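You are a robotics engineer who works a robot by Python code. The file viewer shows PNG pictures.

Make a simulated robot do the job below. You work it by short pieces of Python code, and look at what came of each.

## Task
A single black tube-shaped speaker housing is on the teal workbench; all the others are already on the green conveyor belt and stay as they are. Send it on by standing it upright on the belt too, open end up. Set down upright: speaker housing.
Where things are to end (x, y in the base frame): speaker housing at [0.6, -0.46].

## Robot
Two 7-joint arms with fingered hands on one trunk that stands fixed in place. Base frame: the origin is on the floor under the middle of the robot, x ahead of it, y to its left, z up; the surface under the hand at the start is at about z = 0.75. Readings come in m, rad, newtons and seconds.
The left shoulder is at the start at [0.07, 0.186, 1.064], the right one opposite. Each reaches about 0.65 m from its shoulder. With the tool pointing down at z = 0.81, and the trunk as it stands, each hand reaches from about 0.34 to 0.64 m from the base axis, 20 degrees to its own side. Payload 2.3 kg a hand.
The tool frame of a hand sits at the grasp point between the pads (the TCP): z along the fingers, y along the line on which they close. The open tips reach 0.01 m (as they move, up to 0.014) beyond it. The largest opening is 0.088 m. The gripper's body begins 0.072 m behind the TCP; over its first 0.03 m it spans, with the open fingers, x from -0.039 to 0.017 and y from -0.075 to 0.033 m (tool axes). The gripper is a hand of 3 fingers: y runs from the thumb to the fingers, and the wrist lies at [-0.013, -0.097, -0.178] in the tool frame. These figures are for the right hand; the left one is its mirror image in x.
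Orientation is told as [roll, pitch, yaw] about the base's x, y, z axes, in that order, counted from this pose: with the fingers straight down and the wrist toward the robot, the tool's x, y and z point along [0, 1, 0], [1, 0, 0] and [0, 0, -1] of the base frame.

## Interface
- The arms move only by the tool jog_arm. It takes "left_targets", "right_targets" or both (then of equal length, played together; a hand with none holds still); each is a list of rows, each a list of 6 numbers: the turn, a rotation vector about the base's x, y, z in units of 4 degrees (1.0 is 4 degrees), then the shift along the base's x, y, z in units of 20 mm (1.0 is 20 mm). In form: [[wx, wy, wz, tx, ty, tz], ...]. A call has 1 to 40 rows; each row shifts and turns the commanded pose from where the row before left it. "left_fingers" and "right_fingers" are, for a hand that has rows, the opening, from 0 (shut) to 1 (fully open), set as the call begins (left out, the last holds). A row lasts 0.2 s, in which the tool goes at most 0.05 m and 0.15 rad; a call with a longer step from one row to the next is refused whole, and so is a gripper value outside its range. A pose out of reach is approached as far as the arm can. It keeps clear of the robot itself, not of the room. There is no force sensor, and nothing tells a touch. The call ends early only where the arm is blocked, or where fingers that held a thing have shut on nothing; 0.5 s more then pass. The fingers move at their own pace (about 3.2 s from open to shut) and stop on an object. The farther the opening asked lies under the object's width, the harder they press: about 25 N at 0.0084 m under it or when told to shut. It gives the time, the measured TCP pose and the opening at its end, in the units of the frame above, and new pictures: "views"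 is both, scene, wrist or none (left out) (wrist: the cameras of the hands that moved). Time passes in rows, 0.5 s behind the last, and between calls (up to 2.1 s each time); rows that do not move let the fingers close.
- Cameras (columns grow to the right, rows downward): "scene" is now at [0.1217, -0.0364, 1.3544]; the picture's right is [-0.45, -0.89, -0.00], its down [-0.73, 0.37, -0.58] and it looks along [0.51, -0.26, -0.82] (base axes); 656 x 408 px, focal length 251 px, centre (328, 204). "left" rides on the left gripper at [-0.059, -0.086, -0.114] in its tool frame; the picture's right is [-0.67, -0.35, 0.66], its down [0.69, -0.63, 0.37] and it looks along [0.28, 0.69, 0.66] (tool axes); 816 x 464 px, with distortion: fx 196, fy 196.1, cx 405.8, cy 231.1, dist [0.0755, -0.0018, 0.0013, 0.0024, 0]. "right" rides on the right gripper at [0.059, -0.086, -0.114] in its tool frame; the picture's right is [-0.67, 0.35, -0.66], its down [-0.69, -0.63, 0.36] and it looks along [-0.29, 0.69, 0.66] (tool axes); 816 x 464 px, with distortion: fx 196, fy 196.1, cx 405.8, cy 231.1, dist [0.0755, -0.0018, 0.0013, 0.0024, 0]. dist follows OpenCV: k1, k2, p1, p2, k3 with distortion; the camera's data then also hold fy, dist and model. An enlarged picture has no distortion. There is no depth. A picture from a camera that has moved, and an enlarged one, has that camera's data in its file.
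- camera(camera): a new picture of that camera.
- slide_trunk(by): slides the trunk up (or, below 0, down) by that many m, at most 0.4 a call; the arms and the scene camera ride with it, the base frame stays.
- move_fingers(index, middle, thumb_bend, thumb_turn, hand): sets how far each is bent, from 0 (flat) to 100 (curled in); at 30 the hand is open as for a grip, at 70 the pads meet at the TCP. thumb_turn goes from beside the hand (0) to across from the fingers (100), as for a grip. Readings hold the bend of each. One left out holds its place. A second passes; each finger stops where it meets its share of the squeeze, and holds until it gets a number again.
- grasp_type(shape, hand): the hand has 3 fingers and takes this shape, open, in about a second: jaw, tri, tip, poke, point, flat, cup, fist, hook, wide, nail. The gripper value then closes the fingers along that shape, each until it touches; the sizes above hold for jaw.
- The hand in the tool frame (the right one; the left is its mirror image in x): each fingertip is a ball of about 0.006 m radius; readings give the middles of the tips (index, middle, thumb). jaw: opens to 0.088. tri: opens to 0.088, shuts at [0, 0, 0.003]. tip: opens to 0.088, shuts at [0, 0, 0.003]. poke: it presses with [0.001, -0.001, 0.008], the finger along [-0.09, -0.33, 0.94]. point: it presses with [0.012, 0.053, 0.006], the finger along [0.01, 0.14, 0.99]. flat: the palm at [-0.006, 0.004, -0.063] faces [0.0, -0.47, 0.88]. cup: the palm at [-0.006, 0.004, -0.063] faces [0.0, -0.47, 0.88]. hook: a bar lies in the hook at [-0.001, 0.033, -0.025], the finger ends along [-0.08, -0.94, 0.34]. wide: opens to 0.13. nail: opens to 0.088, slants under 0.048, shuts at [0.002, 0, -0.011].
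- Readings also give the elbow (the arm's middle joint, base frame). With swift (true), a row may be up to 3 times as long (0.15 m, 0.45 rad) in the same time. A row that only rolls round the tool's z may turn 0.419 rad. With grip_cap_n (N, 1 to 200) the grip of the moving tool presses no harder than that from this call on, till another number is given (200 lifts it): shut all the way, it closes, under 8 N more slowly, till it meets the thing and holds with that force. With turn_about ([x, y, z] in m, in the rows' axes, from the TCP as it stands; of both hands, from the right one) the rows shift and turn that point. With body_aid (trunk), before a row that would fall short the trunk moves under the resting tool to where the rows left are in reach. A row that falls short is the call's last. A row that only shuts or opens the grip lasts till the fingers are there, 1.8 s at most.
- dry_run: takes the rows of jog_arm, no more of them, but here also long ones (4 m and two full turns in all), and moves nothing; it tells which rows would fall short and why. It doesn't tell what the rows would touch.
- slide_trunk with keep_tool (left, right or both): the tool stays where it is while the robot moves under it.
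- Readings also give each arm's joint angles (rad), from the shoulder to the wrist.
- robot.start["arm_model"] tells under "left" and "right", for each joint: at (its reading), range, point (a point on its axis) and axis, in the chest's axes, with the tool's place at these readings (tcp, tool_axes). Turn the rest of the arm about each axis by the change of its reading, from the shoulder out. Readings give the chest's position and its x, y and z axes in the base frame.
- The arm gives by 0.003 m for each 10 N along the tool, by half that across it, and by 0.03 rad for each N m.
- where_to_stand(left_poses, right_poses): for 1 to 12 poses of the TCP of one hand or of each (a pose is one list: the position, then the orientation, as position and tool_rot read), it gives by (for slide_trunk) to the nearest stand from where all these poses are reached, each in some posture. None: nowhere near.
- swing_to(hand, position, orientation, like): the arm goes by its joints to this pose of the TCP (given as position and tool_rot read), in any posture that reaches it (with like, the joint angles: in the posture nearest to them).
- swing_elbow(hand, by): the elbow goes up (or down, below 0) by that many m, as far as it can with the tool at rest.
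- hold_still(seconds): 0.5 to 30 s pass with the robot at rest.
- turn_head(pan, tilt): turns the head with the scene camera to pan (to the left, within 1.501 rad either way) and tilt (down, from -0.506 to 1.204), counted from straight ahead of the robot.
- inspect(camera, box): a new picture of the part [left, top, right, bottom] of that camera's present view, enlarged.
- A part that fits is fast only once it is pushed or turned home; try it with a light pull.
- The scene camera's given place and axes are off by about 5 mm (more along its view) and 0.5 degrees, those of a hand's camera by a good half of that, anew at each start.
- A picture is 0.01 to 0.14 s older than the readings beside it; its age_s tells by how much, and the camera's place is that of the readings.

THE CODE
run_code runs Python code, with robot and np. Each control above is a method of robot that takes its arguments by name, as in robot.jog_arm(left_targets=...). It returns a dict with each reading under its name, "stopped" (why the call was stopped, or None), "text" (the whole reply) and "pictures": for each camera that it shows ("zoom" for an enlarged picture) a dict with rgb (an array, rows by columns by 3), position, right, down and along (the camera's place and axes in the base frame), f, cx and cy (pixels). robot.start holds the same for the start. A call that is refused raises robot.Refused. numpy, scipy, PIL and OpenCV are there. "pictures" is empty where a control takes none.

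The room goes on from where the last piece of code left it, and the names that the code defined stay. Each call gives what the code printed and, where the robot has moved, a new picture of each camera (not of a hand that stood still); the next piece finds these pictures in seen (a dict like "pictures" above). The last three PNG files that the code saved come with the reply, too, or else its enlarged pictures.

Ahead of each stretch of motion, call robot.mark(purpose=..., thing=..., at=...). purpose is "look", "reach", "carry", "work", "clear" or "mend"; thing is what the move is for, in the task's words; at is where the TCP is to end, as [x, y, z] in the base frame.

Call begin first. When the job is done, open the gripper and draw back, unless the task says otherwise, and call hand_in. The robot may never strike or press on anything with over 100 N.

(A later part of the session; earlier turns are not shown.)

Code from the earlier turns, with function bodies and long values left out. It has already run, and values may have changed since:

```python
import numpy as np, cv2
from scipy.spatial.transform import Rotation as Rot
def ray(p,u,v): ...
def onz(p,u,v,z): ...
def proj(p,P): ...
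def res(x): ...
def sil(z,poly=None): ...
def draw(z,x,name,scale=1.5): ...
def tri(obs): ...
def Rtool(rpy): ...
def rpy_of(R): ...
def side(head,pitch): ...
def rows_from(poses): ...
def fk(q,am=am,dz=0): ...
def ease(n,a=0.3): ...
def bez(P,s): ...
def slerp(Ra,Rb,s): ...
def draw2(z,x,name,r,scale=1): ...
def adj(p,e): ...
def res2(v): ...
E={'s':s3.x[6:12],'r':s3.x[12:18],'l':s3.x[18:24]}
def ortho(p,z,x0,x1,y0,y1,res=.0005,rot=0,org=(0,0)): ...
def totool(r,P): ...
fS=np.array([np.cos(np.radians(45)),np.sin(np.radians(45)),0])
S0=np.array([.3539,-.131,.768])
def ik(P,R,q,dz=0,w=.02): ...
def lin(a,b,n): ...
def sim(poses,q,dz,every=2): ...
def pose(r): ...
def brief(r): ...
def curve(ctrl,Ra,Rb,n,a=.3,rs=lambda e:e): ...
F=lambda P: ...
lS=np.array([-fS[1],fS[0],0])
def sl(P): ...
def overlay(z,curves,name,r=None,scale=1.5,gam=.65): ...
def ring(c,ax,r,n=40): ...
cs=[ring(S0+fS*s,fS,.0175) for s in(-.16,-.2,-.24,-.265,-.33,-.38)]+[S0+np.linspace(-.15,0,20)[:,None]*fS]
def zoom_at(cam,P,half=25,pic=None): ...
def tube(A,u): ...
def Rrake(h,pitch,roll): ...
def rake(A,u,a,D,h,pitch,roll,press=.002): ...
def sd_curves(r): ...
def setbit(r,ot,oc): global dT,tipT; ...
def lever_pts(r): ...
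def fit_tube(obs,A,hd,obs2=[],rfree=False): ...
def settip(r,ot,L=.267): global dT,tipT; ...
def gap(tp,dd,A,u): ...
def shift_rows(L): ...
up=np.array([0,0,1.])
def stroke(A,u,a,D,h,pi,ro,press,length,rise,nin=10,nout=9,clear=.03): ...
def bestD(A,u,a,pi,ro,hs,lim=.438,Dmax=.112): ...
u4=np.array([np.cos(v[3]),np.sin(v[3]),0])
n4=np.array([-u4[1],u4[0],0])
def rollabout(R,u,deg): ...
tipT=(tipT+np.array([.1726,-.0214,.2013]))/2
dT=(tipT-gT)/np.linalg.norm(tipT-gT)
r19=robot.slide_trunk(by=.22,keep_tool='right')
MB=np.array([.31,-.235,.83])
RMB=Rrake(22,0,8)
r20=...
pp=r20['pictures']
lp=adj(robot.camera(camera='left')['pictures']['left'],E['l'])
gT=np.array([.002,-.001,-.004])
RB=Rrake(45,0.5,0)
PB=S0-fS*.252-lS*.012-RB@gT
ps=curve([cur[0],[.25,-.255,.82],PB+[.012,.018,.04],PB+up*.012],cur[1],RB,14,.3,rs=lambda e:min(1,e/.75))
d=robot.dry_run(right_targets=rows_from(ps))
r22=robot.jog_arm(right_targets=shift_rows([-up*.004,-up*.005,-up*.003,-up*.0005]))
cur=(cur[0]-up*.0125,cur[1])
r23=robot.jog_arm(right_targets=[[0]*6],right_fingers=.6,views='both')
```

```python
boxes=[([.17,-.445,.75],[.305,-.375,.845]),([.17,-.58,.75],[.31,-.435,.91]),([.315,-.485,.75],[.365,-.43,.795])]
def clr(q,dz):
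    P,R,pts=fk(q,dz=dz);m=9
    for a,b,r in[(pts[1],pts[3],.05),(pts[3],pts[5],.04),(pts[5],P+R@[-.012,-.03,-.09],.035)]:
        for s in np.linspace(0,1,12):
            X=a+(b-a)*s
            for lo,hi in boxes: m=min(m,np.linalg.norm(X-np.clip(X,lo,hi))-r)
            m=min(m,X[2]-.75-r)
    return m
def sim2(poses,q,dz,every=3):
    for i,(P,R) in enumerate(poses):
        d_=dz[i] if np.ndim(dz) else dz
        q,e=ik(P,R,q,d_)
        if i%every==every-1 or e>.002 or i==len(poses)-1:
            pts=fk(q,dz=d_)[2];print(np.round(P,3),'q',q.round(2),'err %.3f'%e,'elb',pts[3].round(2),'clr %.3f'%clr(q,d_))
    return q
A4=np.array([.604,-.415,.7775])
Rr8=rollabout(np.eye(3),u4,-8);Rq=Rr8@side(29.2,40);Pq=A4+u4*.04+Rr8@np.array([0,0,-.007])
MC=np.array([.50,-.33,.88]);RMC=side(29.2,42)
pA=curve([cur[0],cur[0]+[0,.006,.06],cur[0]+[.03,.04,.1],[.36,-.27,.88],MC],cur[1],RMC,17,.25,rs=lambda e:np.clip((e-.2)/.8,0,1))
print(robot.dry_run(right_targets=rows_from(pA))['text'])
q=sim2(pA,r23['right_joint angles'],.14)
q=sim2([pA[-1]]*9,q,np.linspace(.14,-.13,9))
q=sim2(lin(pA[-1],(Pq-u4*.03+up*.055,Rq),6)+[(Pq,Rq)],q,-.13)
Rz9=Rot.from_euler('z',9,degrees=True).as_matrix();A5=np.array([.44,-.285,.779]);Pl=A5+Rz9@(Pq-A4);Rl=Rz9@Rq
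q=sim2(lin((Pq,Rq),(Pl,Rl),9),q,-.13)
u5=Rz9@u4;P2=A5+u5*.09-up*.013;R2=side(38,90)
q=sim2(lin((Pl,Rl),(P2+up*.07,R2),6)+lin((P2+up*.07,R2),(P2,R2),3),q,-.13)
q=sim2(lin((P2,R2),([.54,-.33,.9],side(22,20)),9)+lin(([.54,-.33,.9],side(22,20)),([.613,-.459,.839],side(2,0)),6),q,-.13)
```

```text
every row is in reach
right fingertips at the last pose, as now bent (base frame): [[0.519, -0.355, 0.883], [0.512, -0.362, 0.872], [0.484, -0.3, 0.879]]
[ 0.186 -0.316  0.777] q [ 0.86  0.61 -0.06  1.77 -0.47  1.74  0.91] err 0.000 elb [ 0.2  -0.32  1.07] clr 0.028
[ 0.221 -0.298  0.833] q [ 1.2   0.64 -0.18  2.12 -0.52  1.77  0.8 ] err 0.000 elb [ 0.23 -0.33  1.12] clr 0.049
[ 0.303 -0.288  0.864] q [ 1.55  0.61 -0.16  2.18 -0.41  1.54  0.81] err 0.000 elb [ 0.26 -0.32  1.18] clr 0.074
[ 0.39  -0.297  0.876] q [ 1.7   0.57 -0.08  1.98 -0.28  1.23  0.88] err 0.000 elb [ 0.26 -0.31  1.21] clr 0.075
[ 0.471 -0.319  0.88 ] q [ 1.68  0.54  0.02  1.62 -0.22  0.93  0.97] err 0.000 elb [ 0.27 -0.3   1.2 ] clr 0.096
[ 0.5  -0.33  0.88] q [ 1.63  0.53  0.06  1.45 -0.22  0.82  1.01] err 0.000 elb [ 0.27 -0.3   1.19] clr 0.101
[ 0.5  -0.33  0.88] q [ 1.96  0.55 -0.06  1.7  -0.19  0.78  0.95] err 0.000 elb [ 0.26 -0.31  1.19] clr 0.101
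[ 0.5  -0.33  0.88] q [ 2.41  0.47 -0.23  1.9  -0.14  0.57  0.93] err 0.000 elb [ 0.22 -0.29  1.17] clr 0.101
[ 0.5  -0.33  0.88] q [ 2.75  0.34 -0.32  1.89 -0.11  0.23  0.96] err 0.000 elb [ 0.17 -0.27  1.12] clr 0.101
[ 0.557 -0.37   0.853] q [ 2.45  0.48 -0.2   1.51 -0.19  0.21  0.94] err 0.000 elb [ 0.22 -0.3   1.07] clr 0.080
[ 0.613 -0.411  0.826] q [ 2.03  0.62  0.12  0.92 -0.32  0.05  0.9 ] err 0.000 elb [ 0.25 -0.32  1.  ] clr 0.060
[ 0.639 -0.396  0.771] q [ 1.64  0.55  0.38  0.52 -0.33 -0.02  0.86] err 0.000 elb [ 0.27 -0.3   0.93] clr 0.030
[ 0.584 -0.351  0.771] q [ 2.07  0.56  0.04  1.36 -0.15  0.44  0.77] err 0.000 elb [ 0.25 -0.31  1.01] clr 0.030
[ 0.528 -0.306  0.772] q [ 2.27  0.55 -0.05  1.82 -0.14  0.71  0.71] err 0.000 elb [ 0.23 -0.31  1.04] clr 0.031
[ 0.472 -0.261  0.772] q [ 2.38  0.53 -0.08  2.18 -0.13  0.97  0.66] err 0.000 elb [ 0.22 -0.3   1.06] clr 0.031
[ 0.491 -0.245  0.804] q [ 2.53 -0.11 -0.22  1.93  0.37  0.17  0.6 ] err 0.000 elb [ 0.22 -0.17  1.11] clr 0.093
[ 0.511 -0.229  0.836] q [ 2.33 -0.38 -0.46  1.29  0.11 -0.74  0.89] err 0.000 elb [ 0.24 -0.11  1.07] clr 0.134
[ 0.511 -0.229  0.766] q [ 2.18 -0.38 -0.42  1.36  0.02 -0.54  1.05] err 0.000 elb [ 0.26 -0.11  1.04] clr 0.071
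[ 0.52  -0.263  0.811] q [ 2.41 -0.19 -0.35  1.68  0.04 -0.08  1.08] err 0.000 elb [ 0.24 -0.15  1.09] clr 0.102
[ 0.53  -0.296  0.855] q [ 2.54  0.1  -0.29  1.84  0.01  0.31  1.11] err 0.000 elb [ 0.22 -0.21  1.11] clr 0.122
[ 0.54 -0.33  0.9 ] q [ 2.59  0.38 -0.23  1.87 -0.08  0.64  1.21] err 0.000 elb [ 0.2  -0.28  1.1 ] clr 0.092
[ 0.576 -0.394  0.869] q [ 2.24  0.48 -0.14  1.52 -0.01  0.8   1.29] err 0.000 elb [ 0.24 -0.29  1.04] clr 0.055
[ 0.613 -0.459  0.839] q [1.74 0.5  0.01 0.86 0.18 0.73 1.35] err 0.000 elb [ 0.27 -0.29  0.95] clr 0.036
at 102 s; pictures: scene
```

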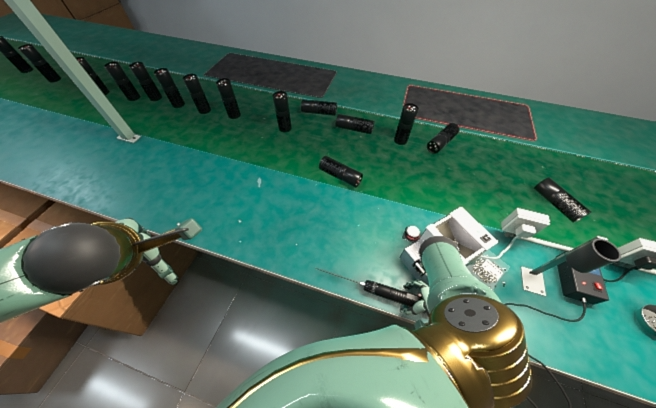

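```python
robot.mark(purpose='mend',thing='speaker housing',at=F(Pq))
r24=robot.jog_arm(right_targets=rows_from(pA));brief(r24);cur=pA[-1]
if r24['stopped'] is None:
    chk=adj(robot.camera(camera='scene')['pictures']['scene'],E['s']);overlay(chk,cs,'c.png',None,2)
    r25=robot.slide_trunk(by=-.27,keep_tool='right');brief(r25)
    preq=Pq-u4*.025+up*.058+n4*.006
    ps=curve([cur[0],preq+[-.04,.015,.03],preq],cur[1],Rq,8,.3)
    d=robot.dry_run(right_targets=rows_from(ps+lin(ps[-1],(Pq,Rq),3)));print(d['text'])
    if d['text'].startswith('every row') and r25['stopped'] is None:
        r26=robot.jog_arm(right_targets=rows_from(ps),right_fingers=1.0);brief(r26);cur=ps[-1]
        h1=zoom_at('right',A4+u4*.07,110);h2=zoom_at('scene',A4+u4*.05+up*.02,55)
        for n,h in zip('ab',(h1,h2)): overlay(h,tube(A4,u4),n+'.png',r26,1.25)
```

```text
t 106.8 stopped None 
 pos [0.498, -0.3285, 0.8817] rot [0.837, -0.005, -1.056] open 0.0535 [46.0, 46.0, 45.0, 99.0] 
 tips [[0.0047, 0.032, 0.003], [-0.0089, 0.0327, 0.0032], [0.0008, -0.0338, 0.0032]] 
 q [1.662, 0.459, -0.047, 1.503, -0.206, 0.867, 1.114] elbow [0.2795, -0.2874, 1.197] chest [0.0057, -0.002, 1.2033]
t 111.9 stopped None 
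 pos [0.4968, -0.3293, 0.8837] rot [0.834, -0.004, -1.057] open 0.0535 [46.0, 46.0, 45.0, 99.0] 
 tips [[0.0047, 0.032, 0.003], [-0.0089, 0.0327, 0.0032], [0.0008, -0.0338, 0.0032]] 
 q [2.775, 0.302, -0.346, 1.918, -0.248, 0.229, 1.11] elbow [0.1673, -0.2609, 1.1269] chest [0.0041, -0.0009, 0.9338]
every row is in reach
right fingertips at the last pose, as now bent (base frame): [[0.658, -0.421, 0.779], [0.651, -0.426, 0.768], [0.624, -0.367, 0.766]]
t 114.2 stopped None 
 pos [0.6139, -0.4036, 0.8298] rot [0.872, -0.141, -1.06] open 0.0867 [30.0, 30.0, 31.0, 97.0] 
 tips [[0.0048, 0.0506, 0.0019], [-0.0094, 0.0495, 0.0042], [0.0004, -0.0498, 0.0004]] 
 q [2.098, 0.565, 0.007, 1.021, -0.389, 0.105, 1.052] elbow [0.2511, -0.3072, 1.0114] chest [0.0046, -0.0021, 0.9345]
at 114 s; pictures: scene, right, left, c.png, a.png, b.png
```

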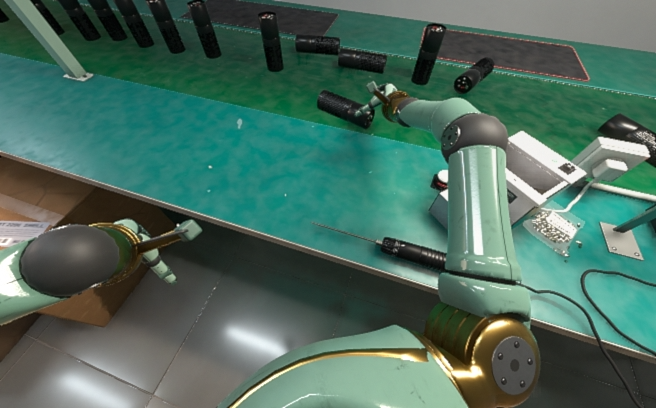

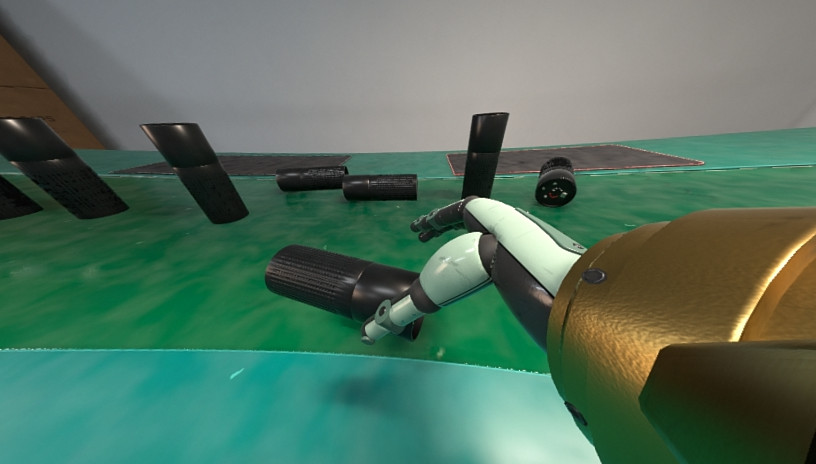

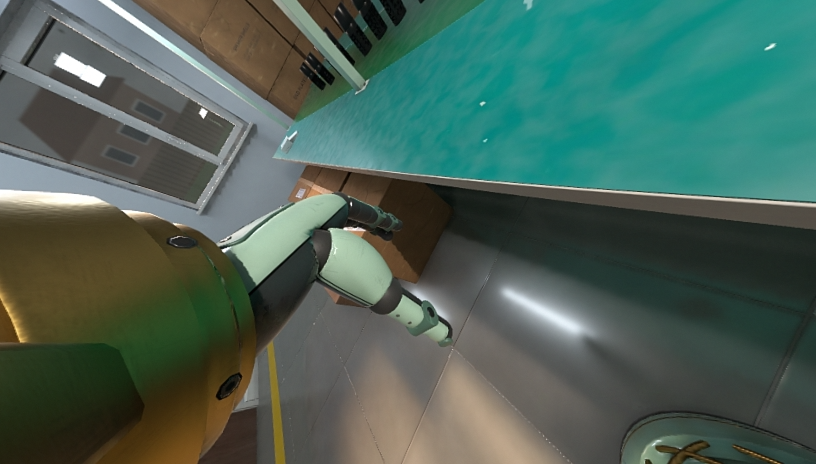

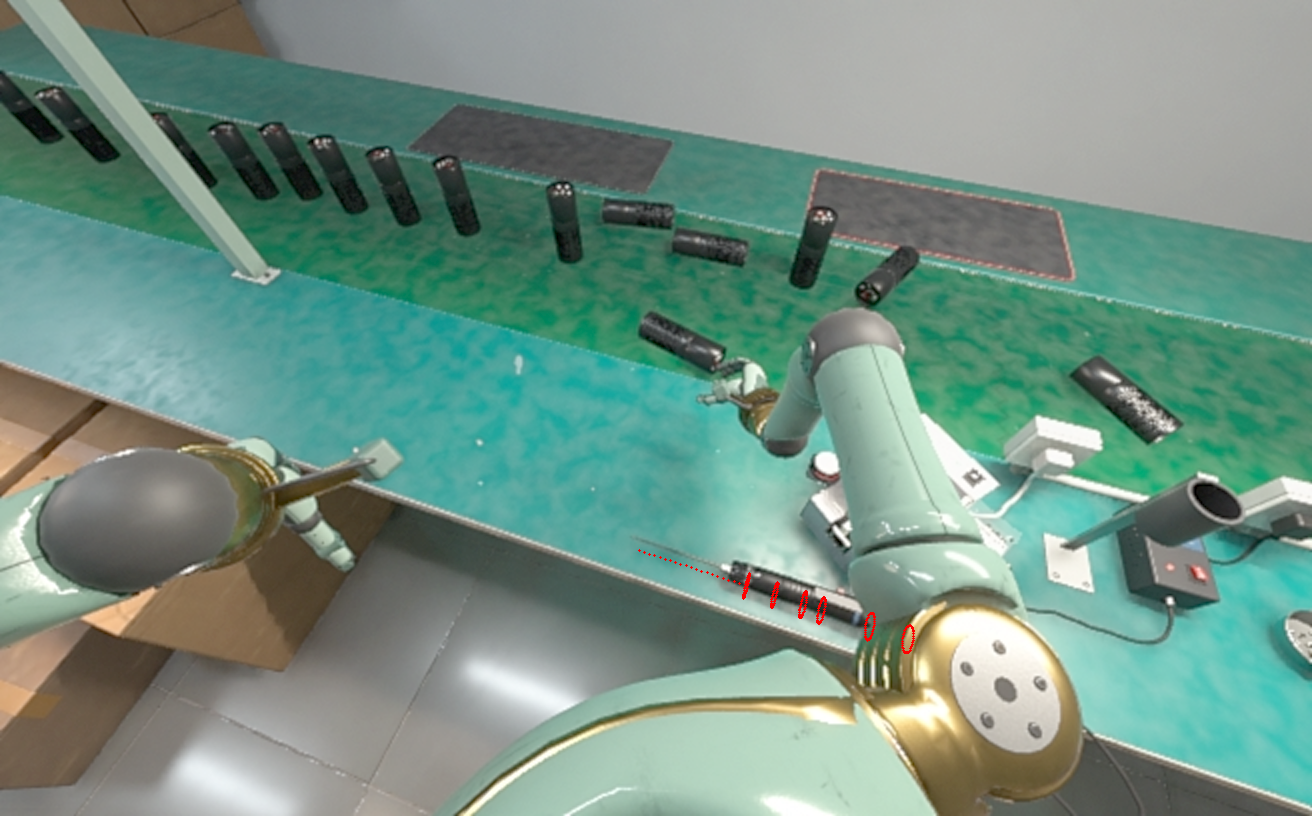

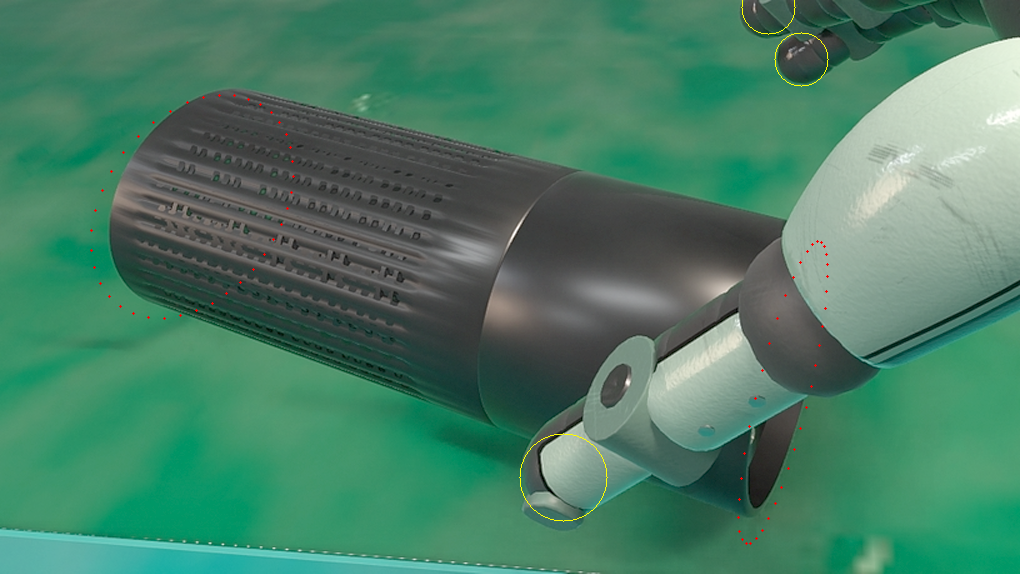

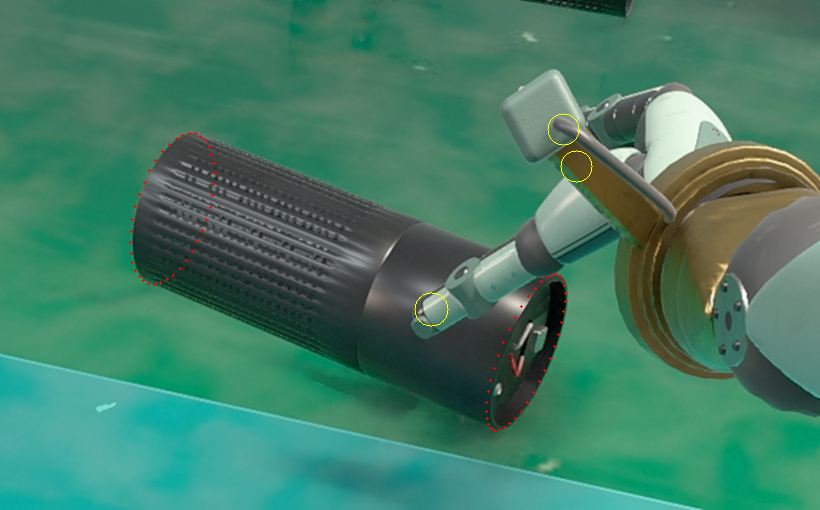

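```python
A4=A4-n4*.004+up*.0005
Pq=A4+u4*.038+Rr8@np.array([0,0,-.007])
ps=curve([cur[0],Pq+up*.035-u4*.012,Pq],cur[1],Rq,6,.3)
d=robot.dry_run(right_targets=rows_from(ps));print(d['text'])
if d['text'].startswith('every row'):
    r27=robot.jog_arm(right_targets=rows_from(ps));brief(r27);cur=ps[-1]
    h0=zoom_at('right',A4+u4*.06,120);overlay(h0,tube(A4,u4),'a.png',r27,1)
    if r27['stopped'] is None:
        r28=robot.jog_arm(right_targets=[[0]*6],right_fingers=.52,grip_cap_n=10);brief(r28)
        h1=zoom_at('right',A4+u4*.06,120);h2=zoom_at('scene',A4+u4*.05+up*.01,50)
        for n,h in zip('bc',(h1,h2)): overlay(h,tube(A4,u4),n+'.png',r28,1.25)
```

```text
every row is in reach
right fingertips at the last pose, as now bent (base frame): [[0.667, -0.441, 0.783], [0.66, -0.445, 0.771], [0.615, -0.357, 0.765]]
t 115.9 stopped None 
 pos [0.6397, -0.4038, 0.7725] rot [0.872, -0.141, -1.06] open 0.0867 [30.0, 30.0, 31.0, 97.0] 
 tips [[0.0048, 0.0506, 0.0019], [-0.0094, 0.0495, 0.0042], [0.0004, -0.0498, 0.0004]] 
 q [1.679, 0.574, 0.382, 0.576, -0.482, -0.005, 0.991] elbow [0.2694, -0.306, 0.9374] chest [0.0049, -0.0022, 0.9345]
t 117.9 stopped None 
 pos [0.64, -0.4038, 0.7722] rot [0.872, -0.141, -1.058] open 0.0535 [45.0, 47.0, 45.0, 100.0] 
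 tips [[0.0043, 0.0331, 0.0028], [-0.0091, 0.0309, 0.0033], [0.0001, -0.0335, 0.0031]] 
 q [1.681, 0.572, 0.379, 0.578, -0.482, -0.003, 0.991] elbow [0.2653, -0.3026, 0.9344] chest [0.0049, -0.0001, 0.9341]
at 118 s; pictures: scene, right, a.png, b.png, c.png
```

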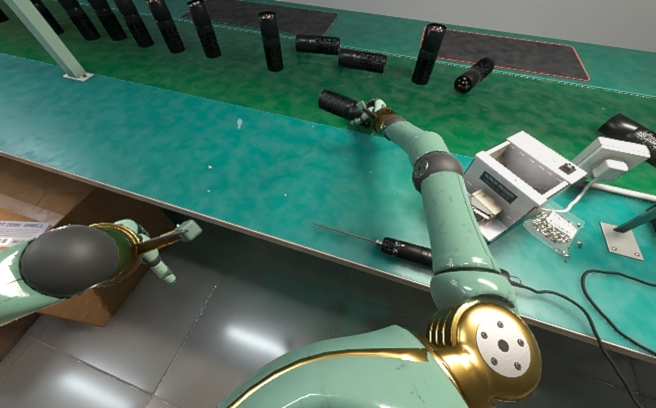

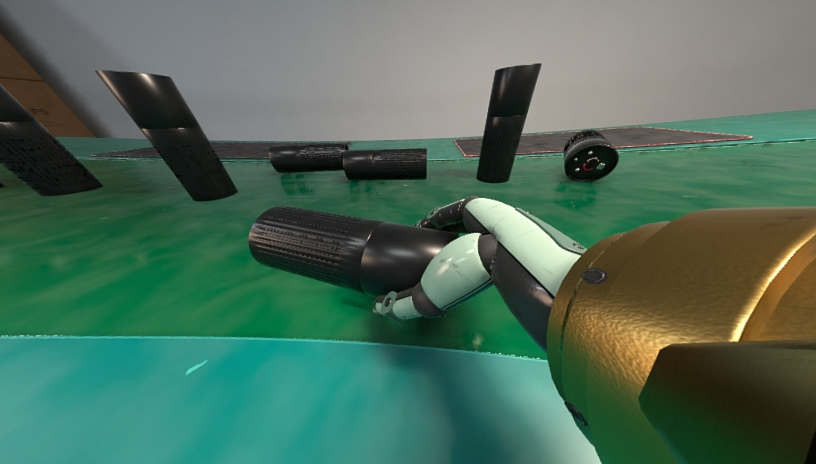

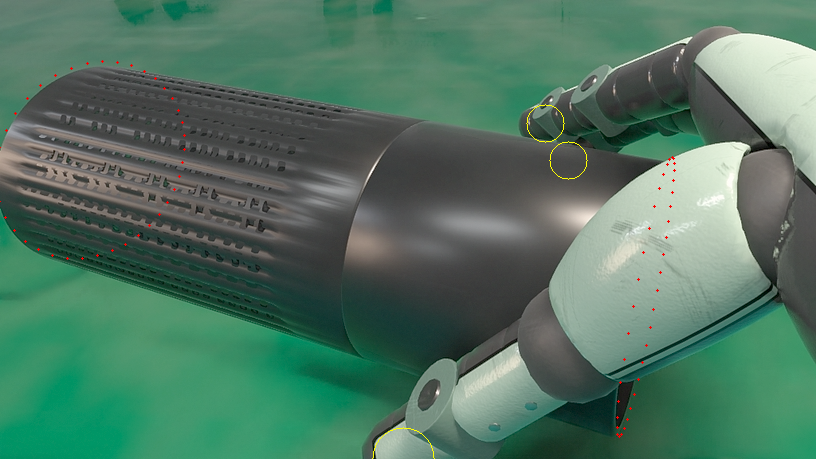

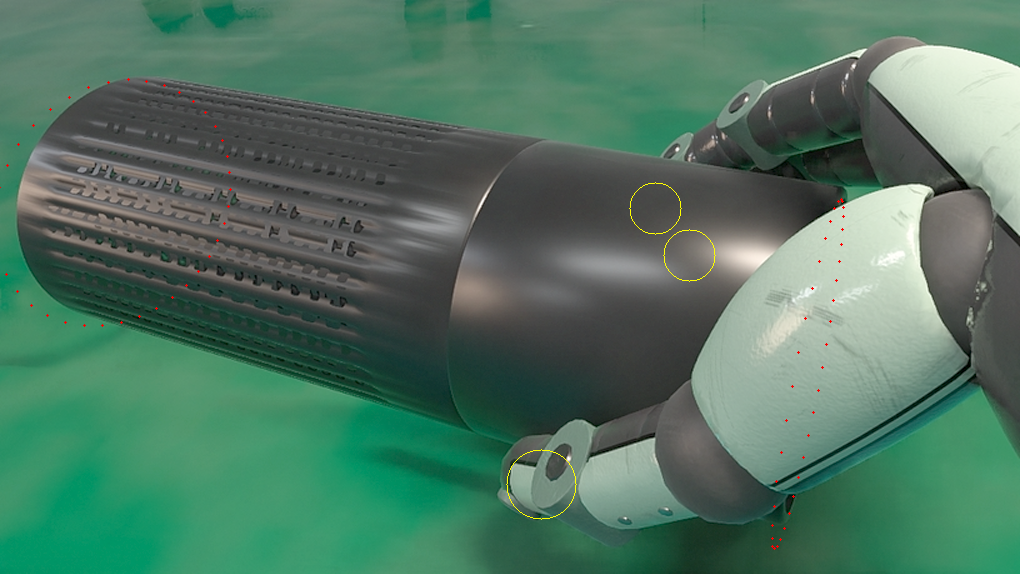

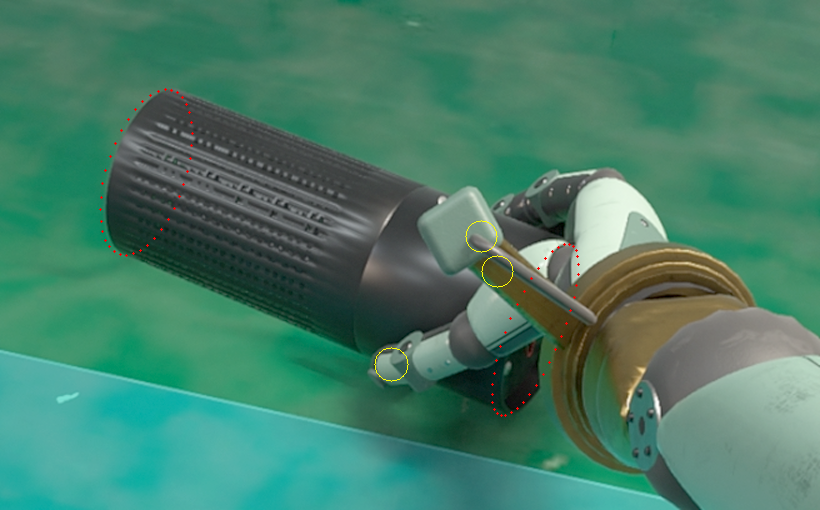

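```python
A5=np.array([.44,-.285,.779]);Pl=A5+Rz9@(Pq-A4);Rl=Rz9@Rq
ps=curve([Pq,Pq+up*.02,Pq+up*.016+[-.01,.01,0],Pl+up*.014,Pl+up*.012,Pl+up*.002],Rq,Rl,18,.35)
d=robot.dry_run(right_targets=rows_from(ps));print(d['text'])
if d['text'].startswith('every row'):
    robot.mark(purpose='mend',thing='speaker housing',at=F(Pl))
    r29=robot.jog_arm(right_targets=rows_from(ps));brief(r29);cur=ps[-1]
    h1=zoom_at('right',A5+u5*.06,130);h2=zoom_at('scene',A5+u5*.06+up*.01,60)
    for n,h in zip('ab',(h1,h2)): overlay(h,tube(A5,u5),n+'.png',r29,1.25)
```

```text
every row is in reach
right fingertips at the last pose, as now bent (base frame): [[0.494, -0.284, 0.783], [0.486, -0.289, 0.772], [0.451, -0.235, 0.77]]
t 122.8 stopped None 
 pos [0.4685, -0.2604, 0.777] rot [0.873, -0.143, -0.902] open 0.0533 [45.0, 47.0, 46.0, 100.0] 
 tips [[0.0049, 0.0331, 0.0036], [-0.0091, 0.0309, 0.0033], [-0.0007, -0.0326, 0.0032]] 
 q [2.379, 0.346, -0.195, 2.227, -0.18, 1.023, 0.894] elbow [0.2357, -0.2682, 1.0743] chest [0.0057, -0.0004, 0.9352]
at 123 s; pictures: scene, right, a.png, b.png
```

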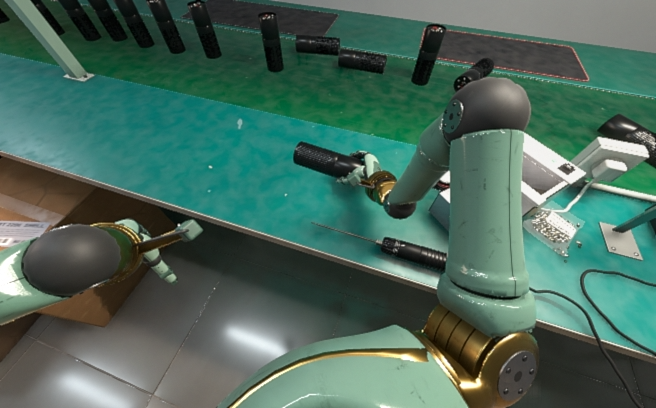

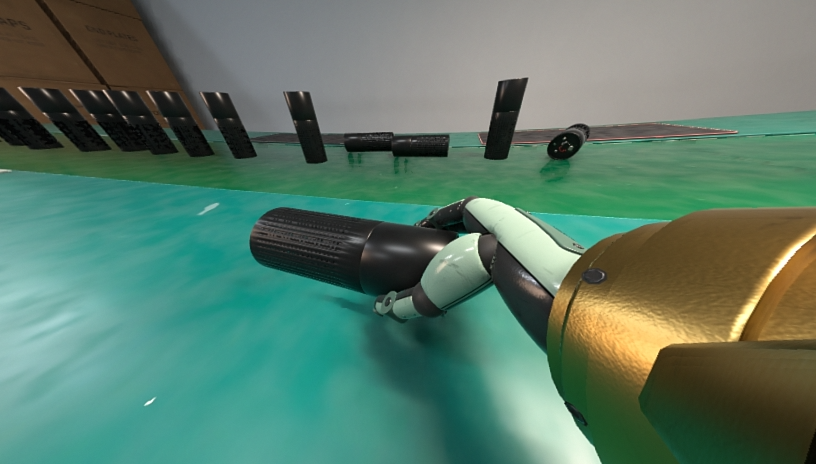

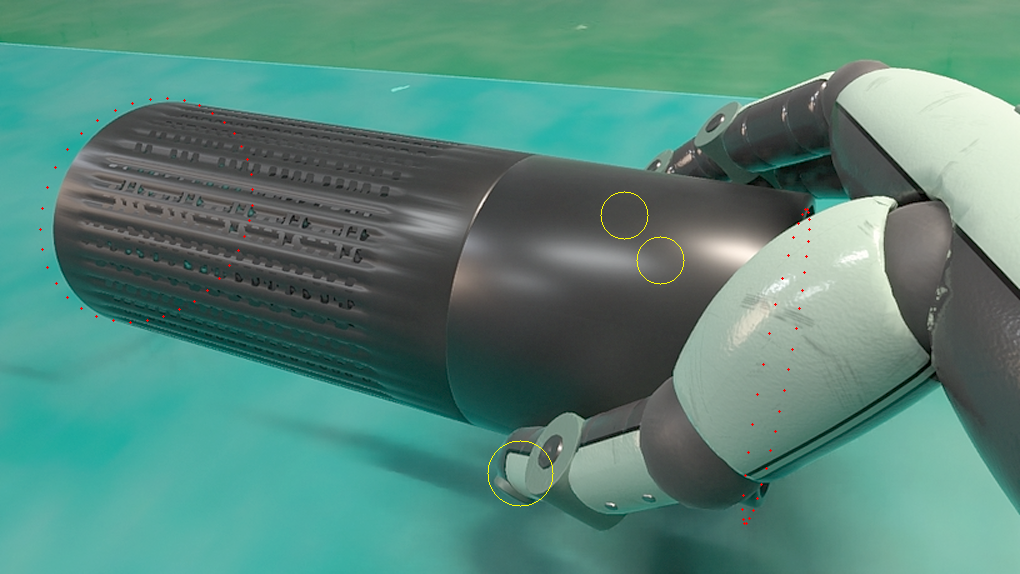

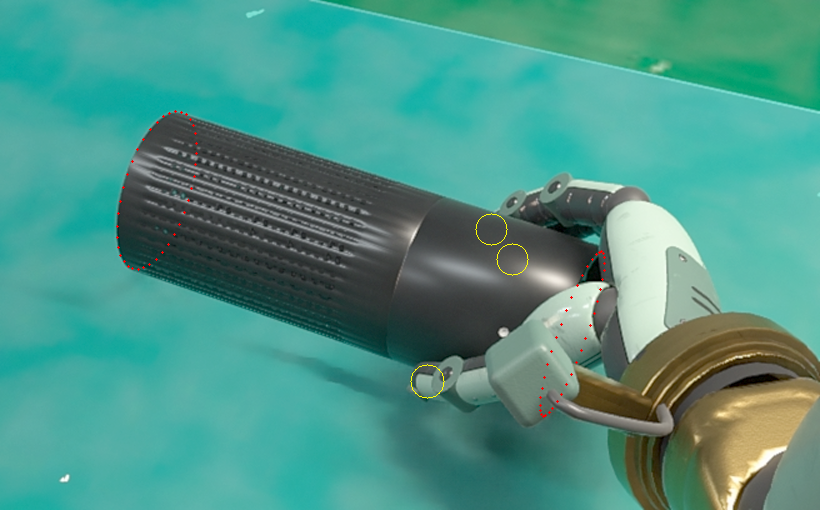

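```python
r30=robot.jog_arm(right_targets=shift_rows([-up*.0025,-up*.001]));cur=(cur[0]-up*.0035,cur[1])
r31=robot.jog_arm(right_targets=[[0]*6],right_fingers=1.0);brief(r31)
R2=side(38.2,102);P2=A5+u5*.046+R2[:,2]*.010
ps=curve([cur[0],(cur[0]+P2)/2+up*.012,P2],cur[1],R2,11,.3)
RT=side(3,12);T2=np.array([.6,-.46,.748+.046])+RT[:,2]*.010
ps2=curve([P2,P2+up*.09,[.55,-.36,.88],T2+up*.06,T2-up*.003],R2,RT,22,.3)
print(robot.dry_run(right_targets=rows_from(ps+ps2[1:]))['text'])
h1=zoom_at('right',A5+u5*.06,130);h2=zoom_at('scene',A5+u5*.06+up*.01,60)
for n,h in zip('ab',(h1,h2)): overlay(h,tube(A5,u5),n+'.png',r31,1.25)
```

```text
t 127.5 stopped None 
 pos [0.4697, -0.2597, 0.7744] rot [0.873, -0.143, -0.902] open 0.0824 [31.0, 30.0, 33.0, 97.0] 
 tips [[0.0057, 0.0481, 0.0025], [-0.009, 0.05, 0.0026], [0.0003, -0.05, 0.0005]] 
 q [2.361, 0.332, -0.201, 2.217, -0.185, 1.03, 0.915] elbow [0.2389, -0.266, 1.0704] chest [0.0054, -0.0001, 0.935]
every row is in reach
right fingertips at the last pose, as now bent (base frame): [[0.615, -0.507, 0.795], [0.612, -0.509, 0.782], [0.606, -0.409, 0.791]]
at 128 s; pictures: scene, right, a.png, b.png
```

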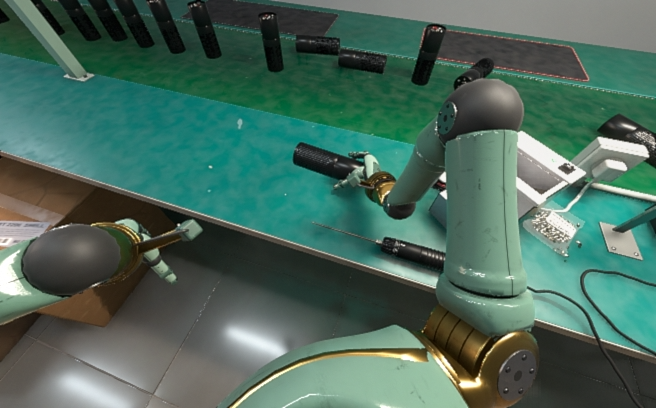

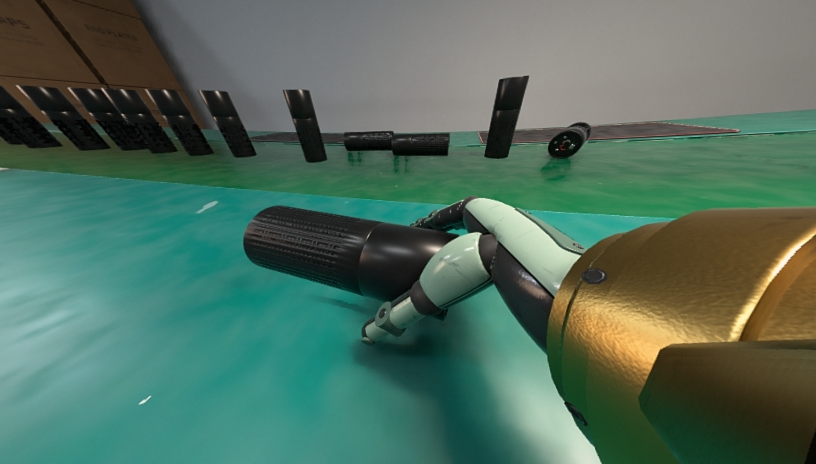

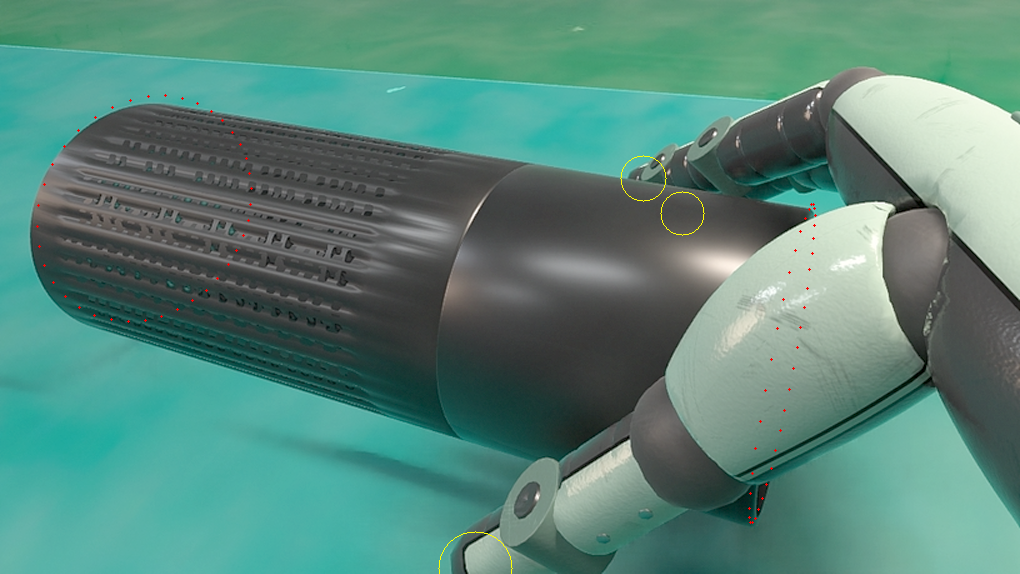

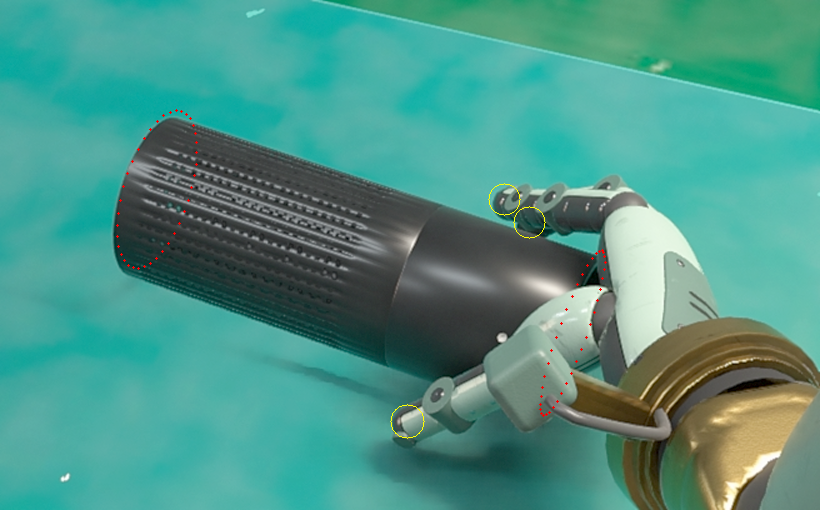

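```python
n5=np.array([-u5[1],u5[0],0]);A5=A5+n5*.002-up*.0005
R2=side(38.4,102);P2=A5+u5*.046+R2[:,2]*.010
ps=curve([cur[0],(cur[0]+P2)/2+up*.012,P2],cur[1],R2,11,.3)
robot.mark(purpose='reach',thing='speaker housing',at=F(P2))
r32=robot.jog_arm(right_targets=rows_from(ps));brief(r32);cur=ps[-1]
h0=zoom_at('scene',A5+u5*.06+up*.01,60);overlay(h0,tube(A5,u5),'a.png',r32,1.25)
if r32['stopped'] is None and np.linalg.norm(pose(r32)[0]-P2)<.006:
    r33=robot.jog_arm(right_targets=[[0]*6],right_fingers=.5,grip_cap_n=11);brief(r33)
    h1=zoom_at('right',A5+u5*.07,140);h2=zoom_at('scene',A5+u5*.06+up*.01,60)
    for n,h in zip('bc',(h1,h2)): overlay(h,tube(A5,u5),n+'.png',r33,1.25)
```

```text
t 132.2 stopped None 
 pos [0.4724, -0.2558, 0.7721] rot [-0.21, 0.002, -0.895] open 0.087 [31.0, 30.0, 33.0, 97.0] 
 tips [[0.0057, 0.0481, 0.0025], [-0.009, 0.05, 0.0026], [0.0003, -0.05, 0.0005]] 
 q [2.286, 0.143, 0.265, 1.468, 1.932, 1.004, -1.491] elbow [0.2576, -0.2142, 1.0665] chest [0.0057, 0.001, 0.9353]
t 134.3 stopped None 
 pos [0.4724, -0.2561, 0.7716] rot [-0.21, 0.002, -0.895] open 0.0514 [50.0, 48.0, 44.0, 99.0] 
 tips [[0.0059, 0.0277, 0.0028], [-0.0092, 0.0302, 0.003], [0.0, -0.0347, 0.002]] 
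 q [2.286, 0.143, 0.265, 1.47, 1.93, 1.002, -1.489] elbow [0.2576, -0.2142, 1.0665] chest [0.0059, 0.001, 0.9353]
at 135 s; pictures: scene, right, a.png, b.png, c.png
```

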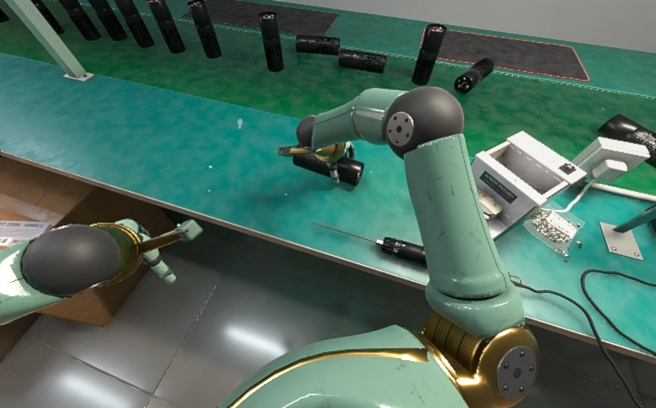

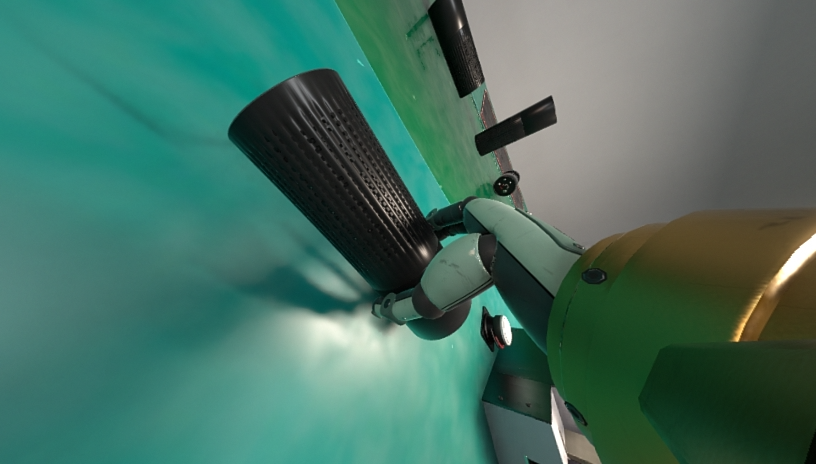

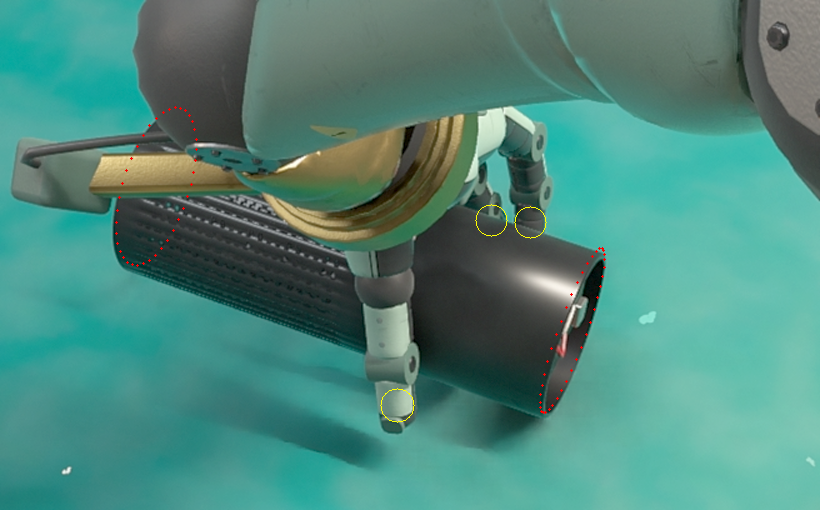

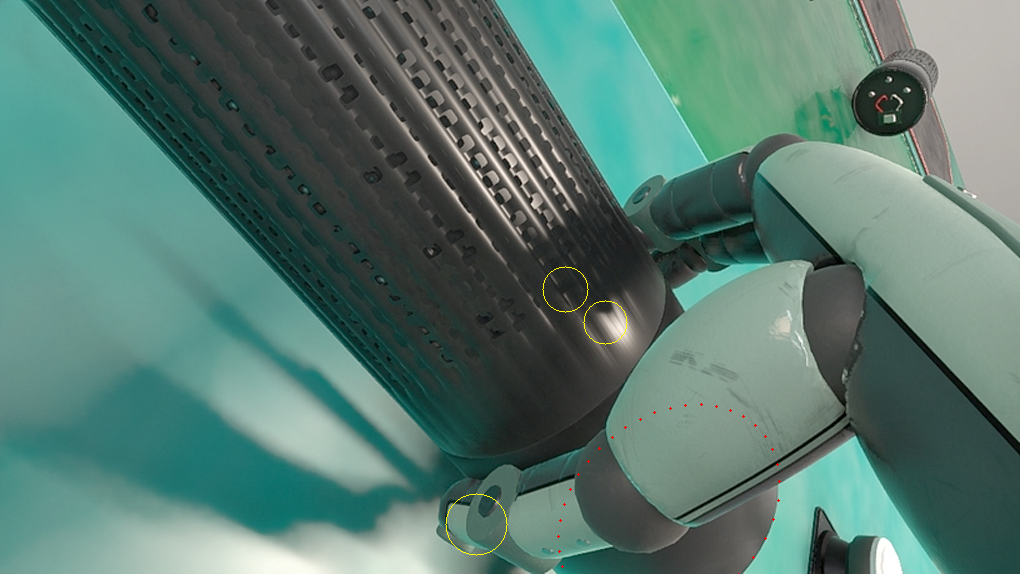

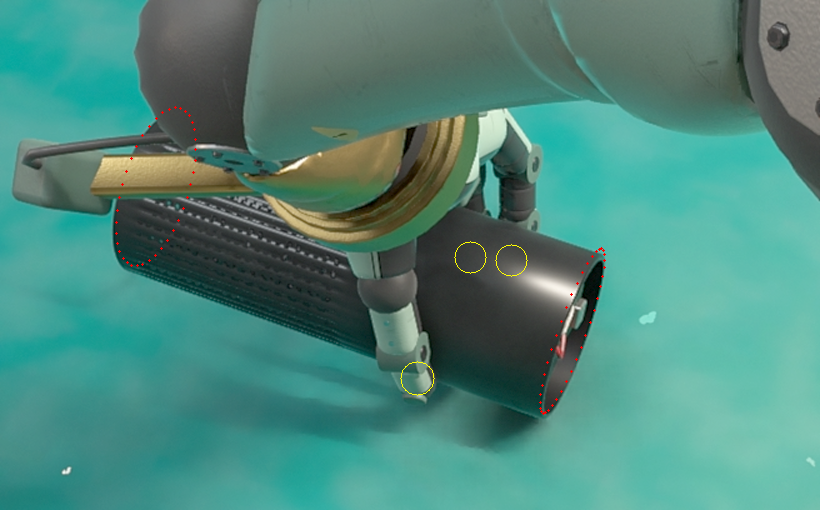

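```python
Pm_=(pose(r33)[0]+P2)/2
BT=R2.T@(A5-Pm_);uT=R2.T@u5;print(BT,uT)
RU=side(19,12);BU=np.array([.52,-.315,.7496+.016])
ps=[]
for e in ease(20,.25):
    er=np.clip((e-.03)/.97,0,1);R=slerp(R2,RU,er);uz=(R@uT)[2]
    B=(A5+(P2-Pm_))*(1-e)+BU*e;B[2]=(A5[2]+(P2-Pm_)[2]-.0297)*(1-e)+.7496*e+.0297*np.sqrt(max(0,1-uz**2))+.016*(1-(1-min(1,e/.35))**2)
    ps.append((B-R@BT,R))
ps[0]=cur
sim2(ps,r33['right_joint angles'],-.13,4)
d=robot.dry_run(right_targets=rows_from(ps+lin(ps[-1],(T2,RT),5)));print(d['text'])
if d['text'].startswith('every row'):
    robot.mark(purpose='carry',thing='speaker housing',at=F(T2))
    r34=robot.jog_arm(right_targets=rows_from(ps));brief(r34);cur=ps[-1]
    P,R=pose(r34);Bc,uc=P+R@BT,R@uT
    h1=adj(robot.camera(camera='right')['pictures']['right'],E['r']);h2=zoom_at('scene',Bc+uc*.08,85)
    for n,h in zip('ab',(h1,h2)): overlay(h,tube(Bc,uc),n+'.png',r34,1.5)
```

```text
[-0.04440933  0.00018902  0.00091242] [ 0.97814271  0.00316374 -0.20791065]
[ 0.479 -0.258  0.776] q [ 2.28  0.19  0.3   1.44  1.88  1.01 -1.47] err 0.000 elb [ 0.26 -0.22  1.06] clr 0.081
[ 0.499 -0.269  0.801] q [ 2.44  0.32  0.22  1.68  1.6   0.74 -1.01] err 0.000 elb [ 0.23 -0.25  1.09] clr 0.100
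[ 0.515 -0.284  0.812] q [ 2.46  0.63  0.27  1.89  0.84  0.76 -0.28] err 0.000 elb [ 0.21 -0.32  1.07] clr 0.088
[ 0.524 -0.301  0.813] q [2.23 0.97 0.44 1.96 0.17 0.97 0.21] err 0.000 elb [ 0.19 -0.37  1.  ] clr 0.058
[ 0.528 -0.312  0.809] q [ 1.99  1.03  0.55  1.91 -0.17  1.09  0.55] err 0.000 elb [ 0.2  -0.38  0.97] clr 0.032
[ 0.528 -0.312  0.809] q [ 1.98  1.03  0.56  1.91 -0.18  1.1   0.56] err 0.000 elb [ 0.2  -0.38  0.97] clr 0.031
every row is in reach
right fingertips at the last pose, as now bent (base frame): [[0.614, -0.487, 0.798], [0.611, -0.489, 0.785], [0.61, -0.425, 0.793]]
t 141.4 stopped None 
 pos [0.5271, -0.3111, 0.812] rot [1.363, 0.001, -1.238] open 0.0504 [50.0, 48.0, 45.0, 100.0] 
 tips [[0.0055, 0.0275, 0.0042], [-0.0095, 0.0301, 0.004], [-0.001, -0.0338, 0.0026]] 
 q [2.089, 0.958, 0.401, 1.943, -0.169, 1.133, 0.661] elbow [0.2029, -0.3696, 0.9837] chest [0.0042, -0.001, 0.9353]
at 142 s; pictures: scene, right, a.png, b.png
```

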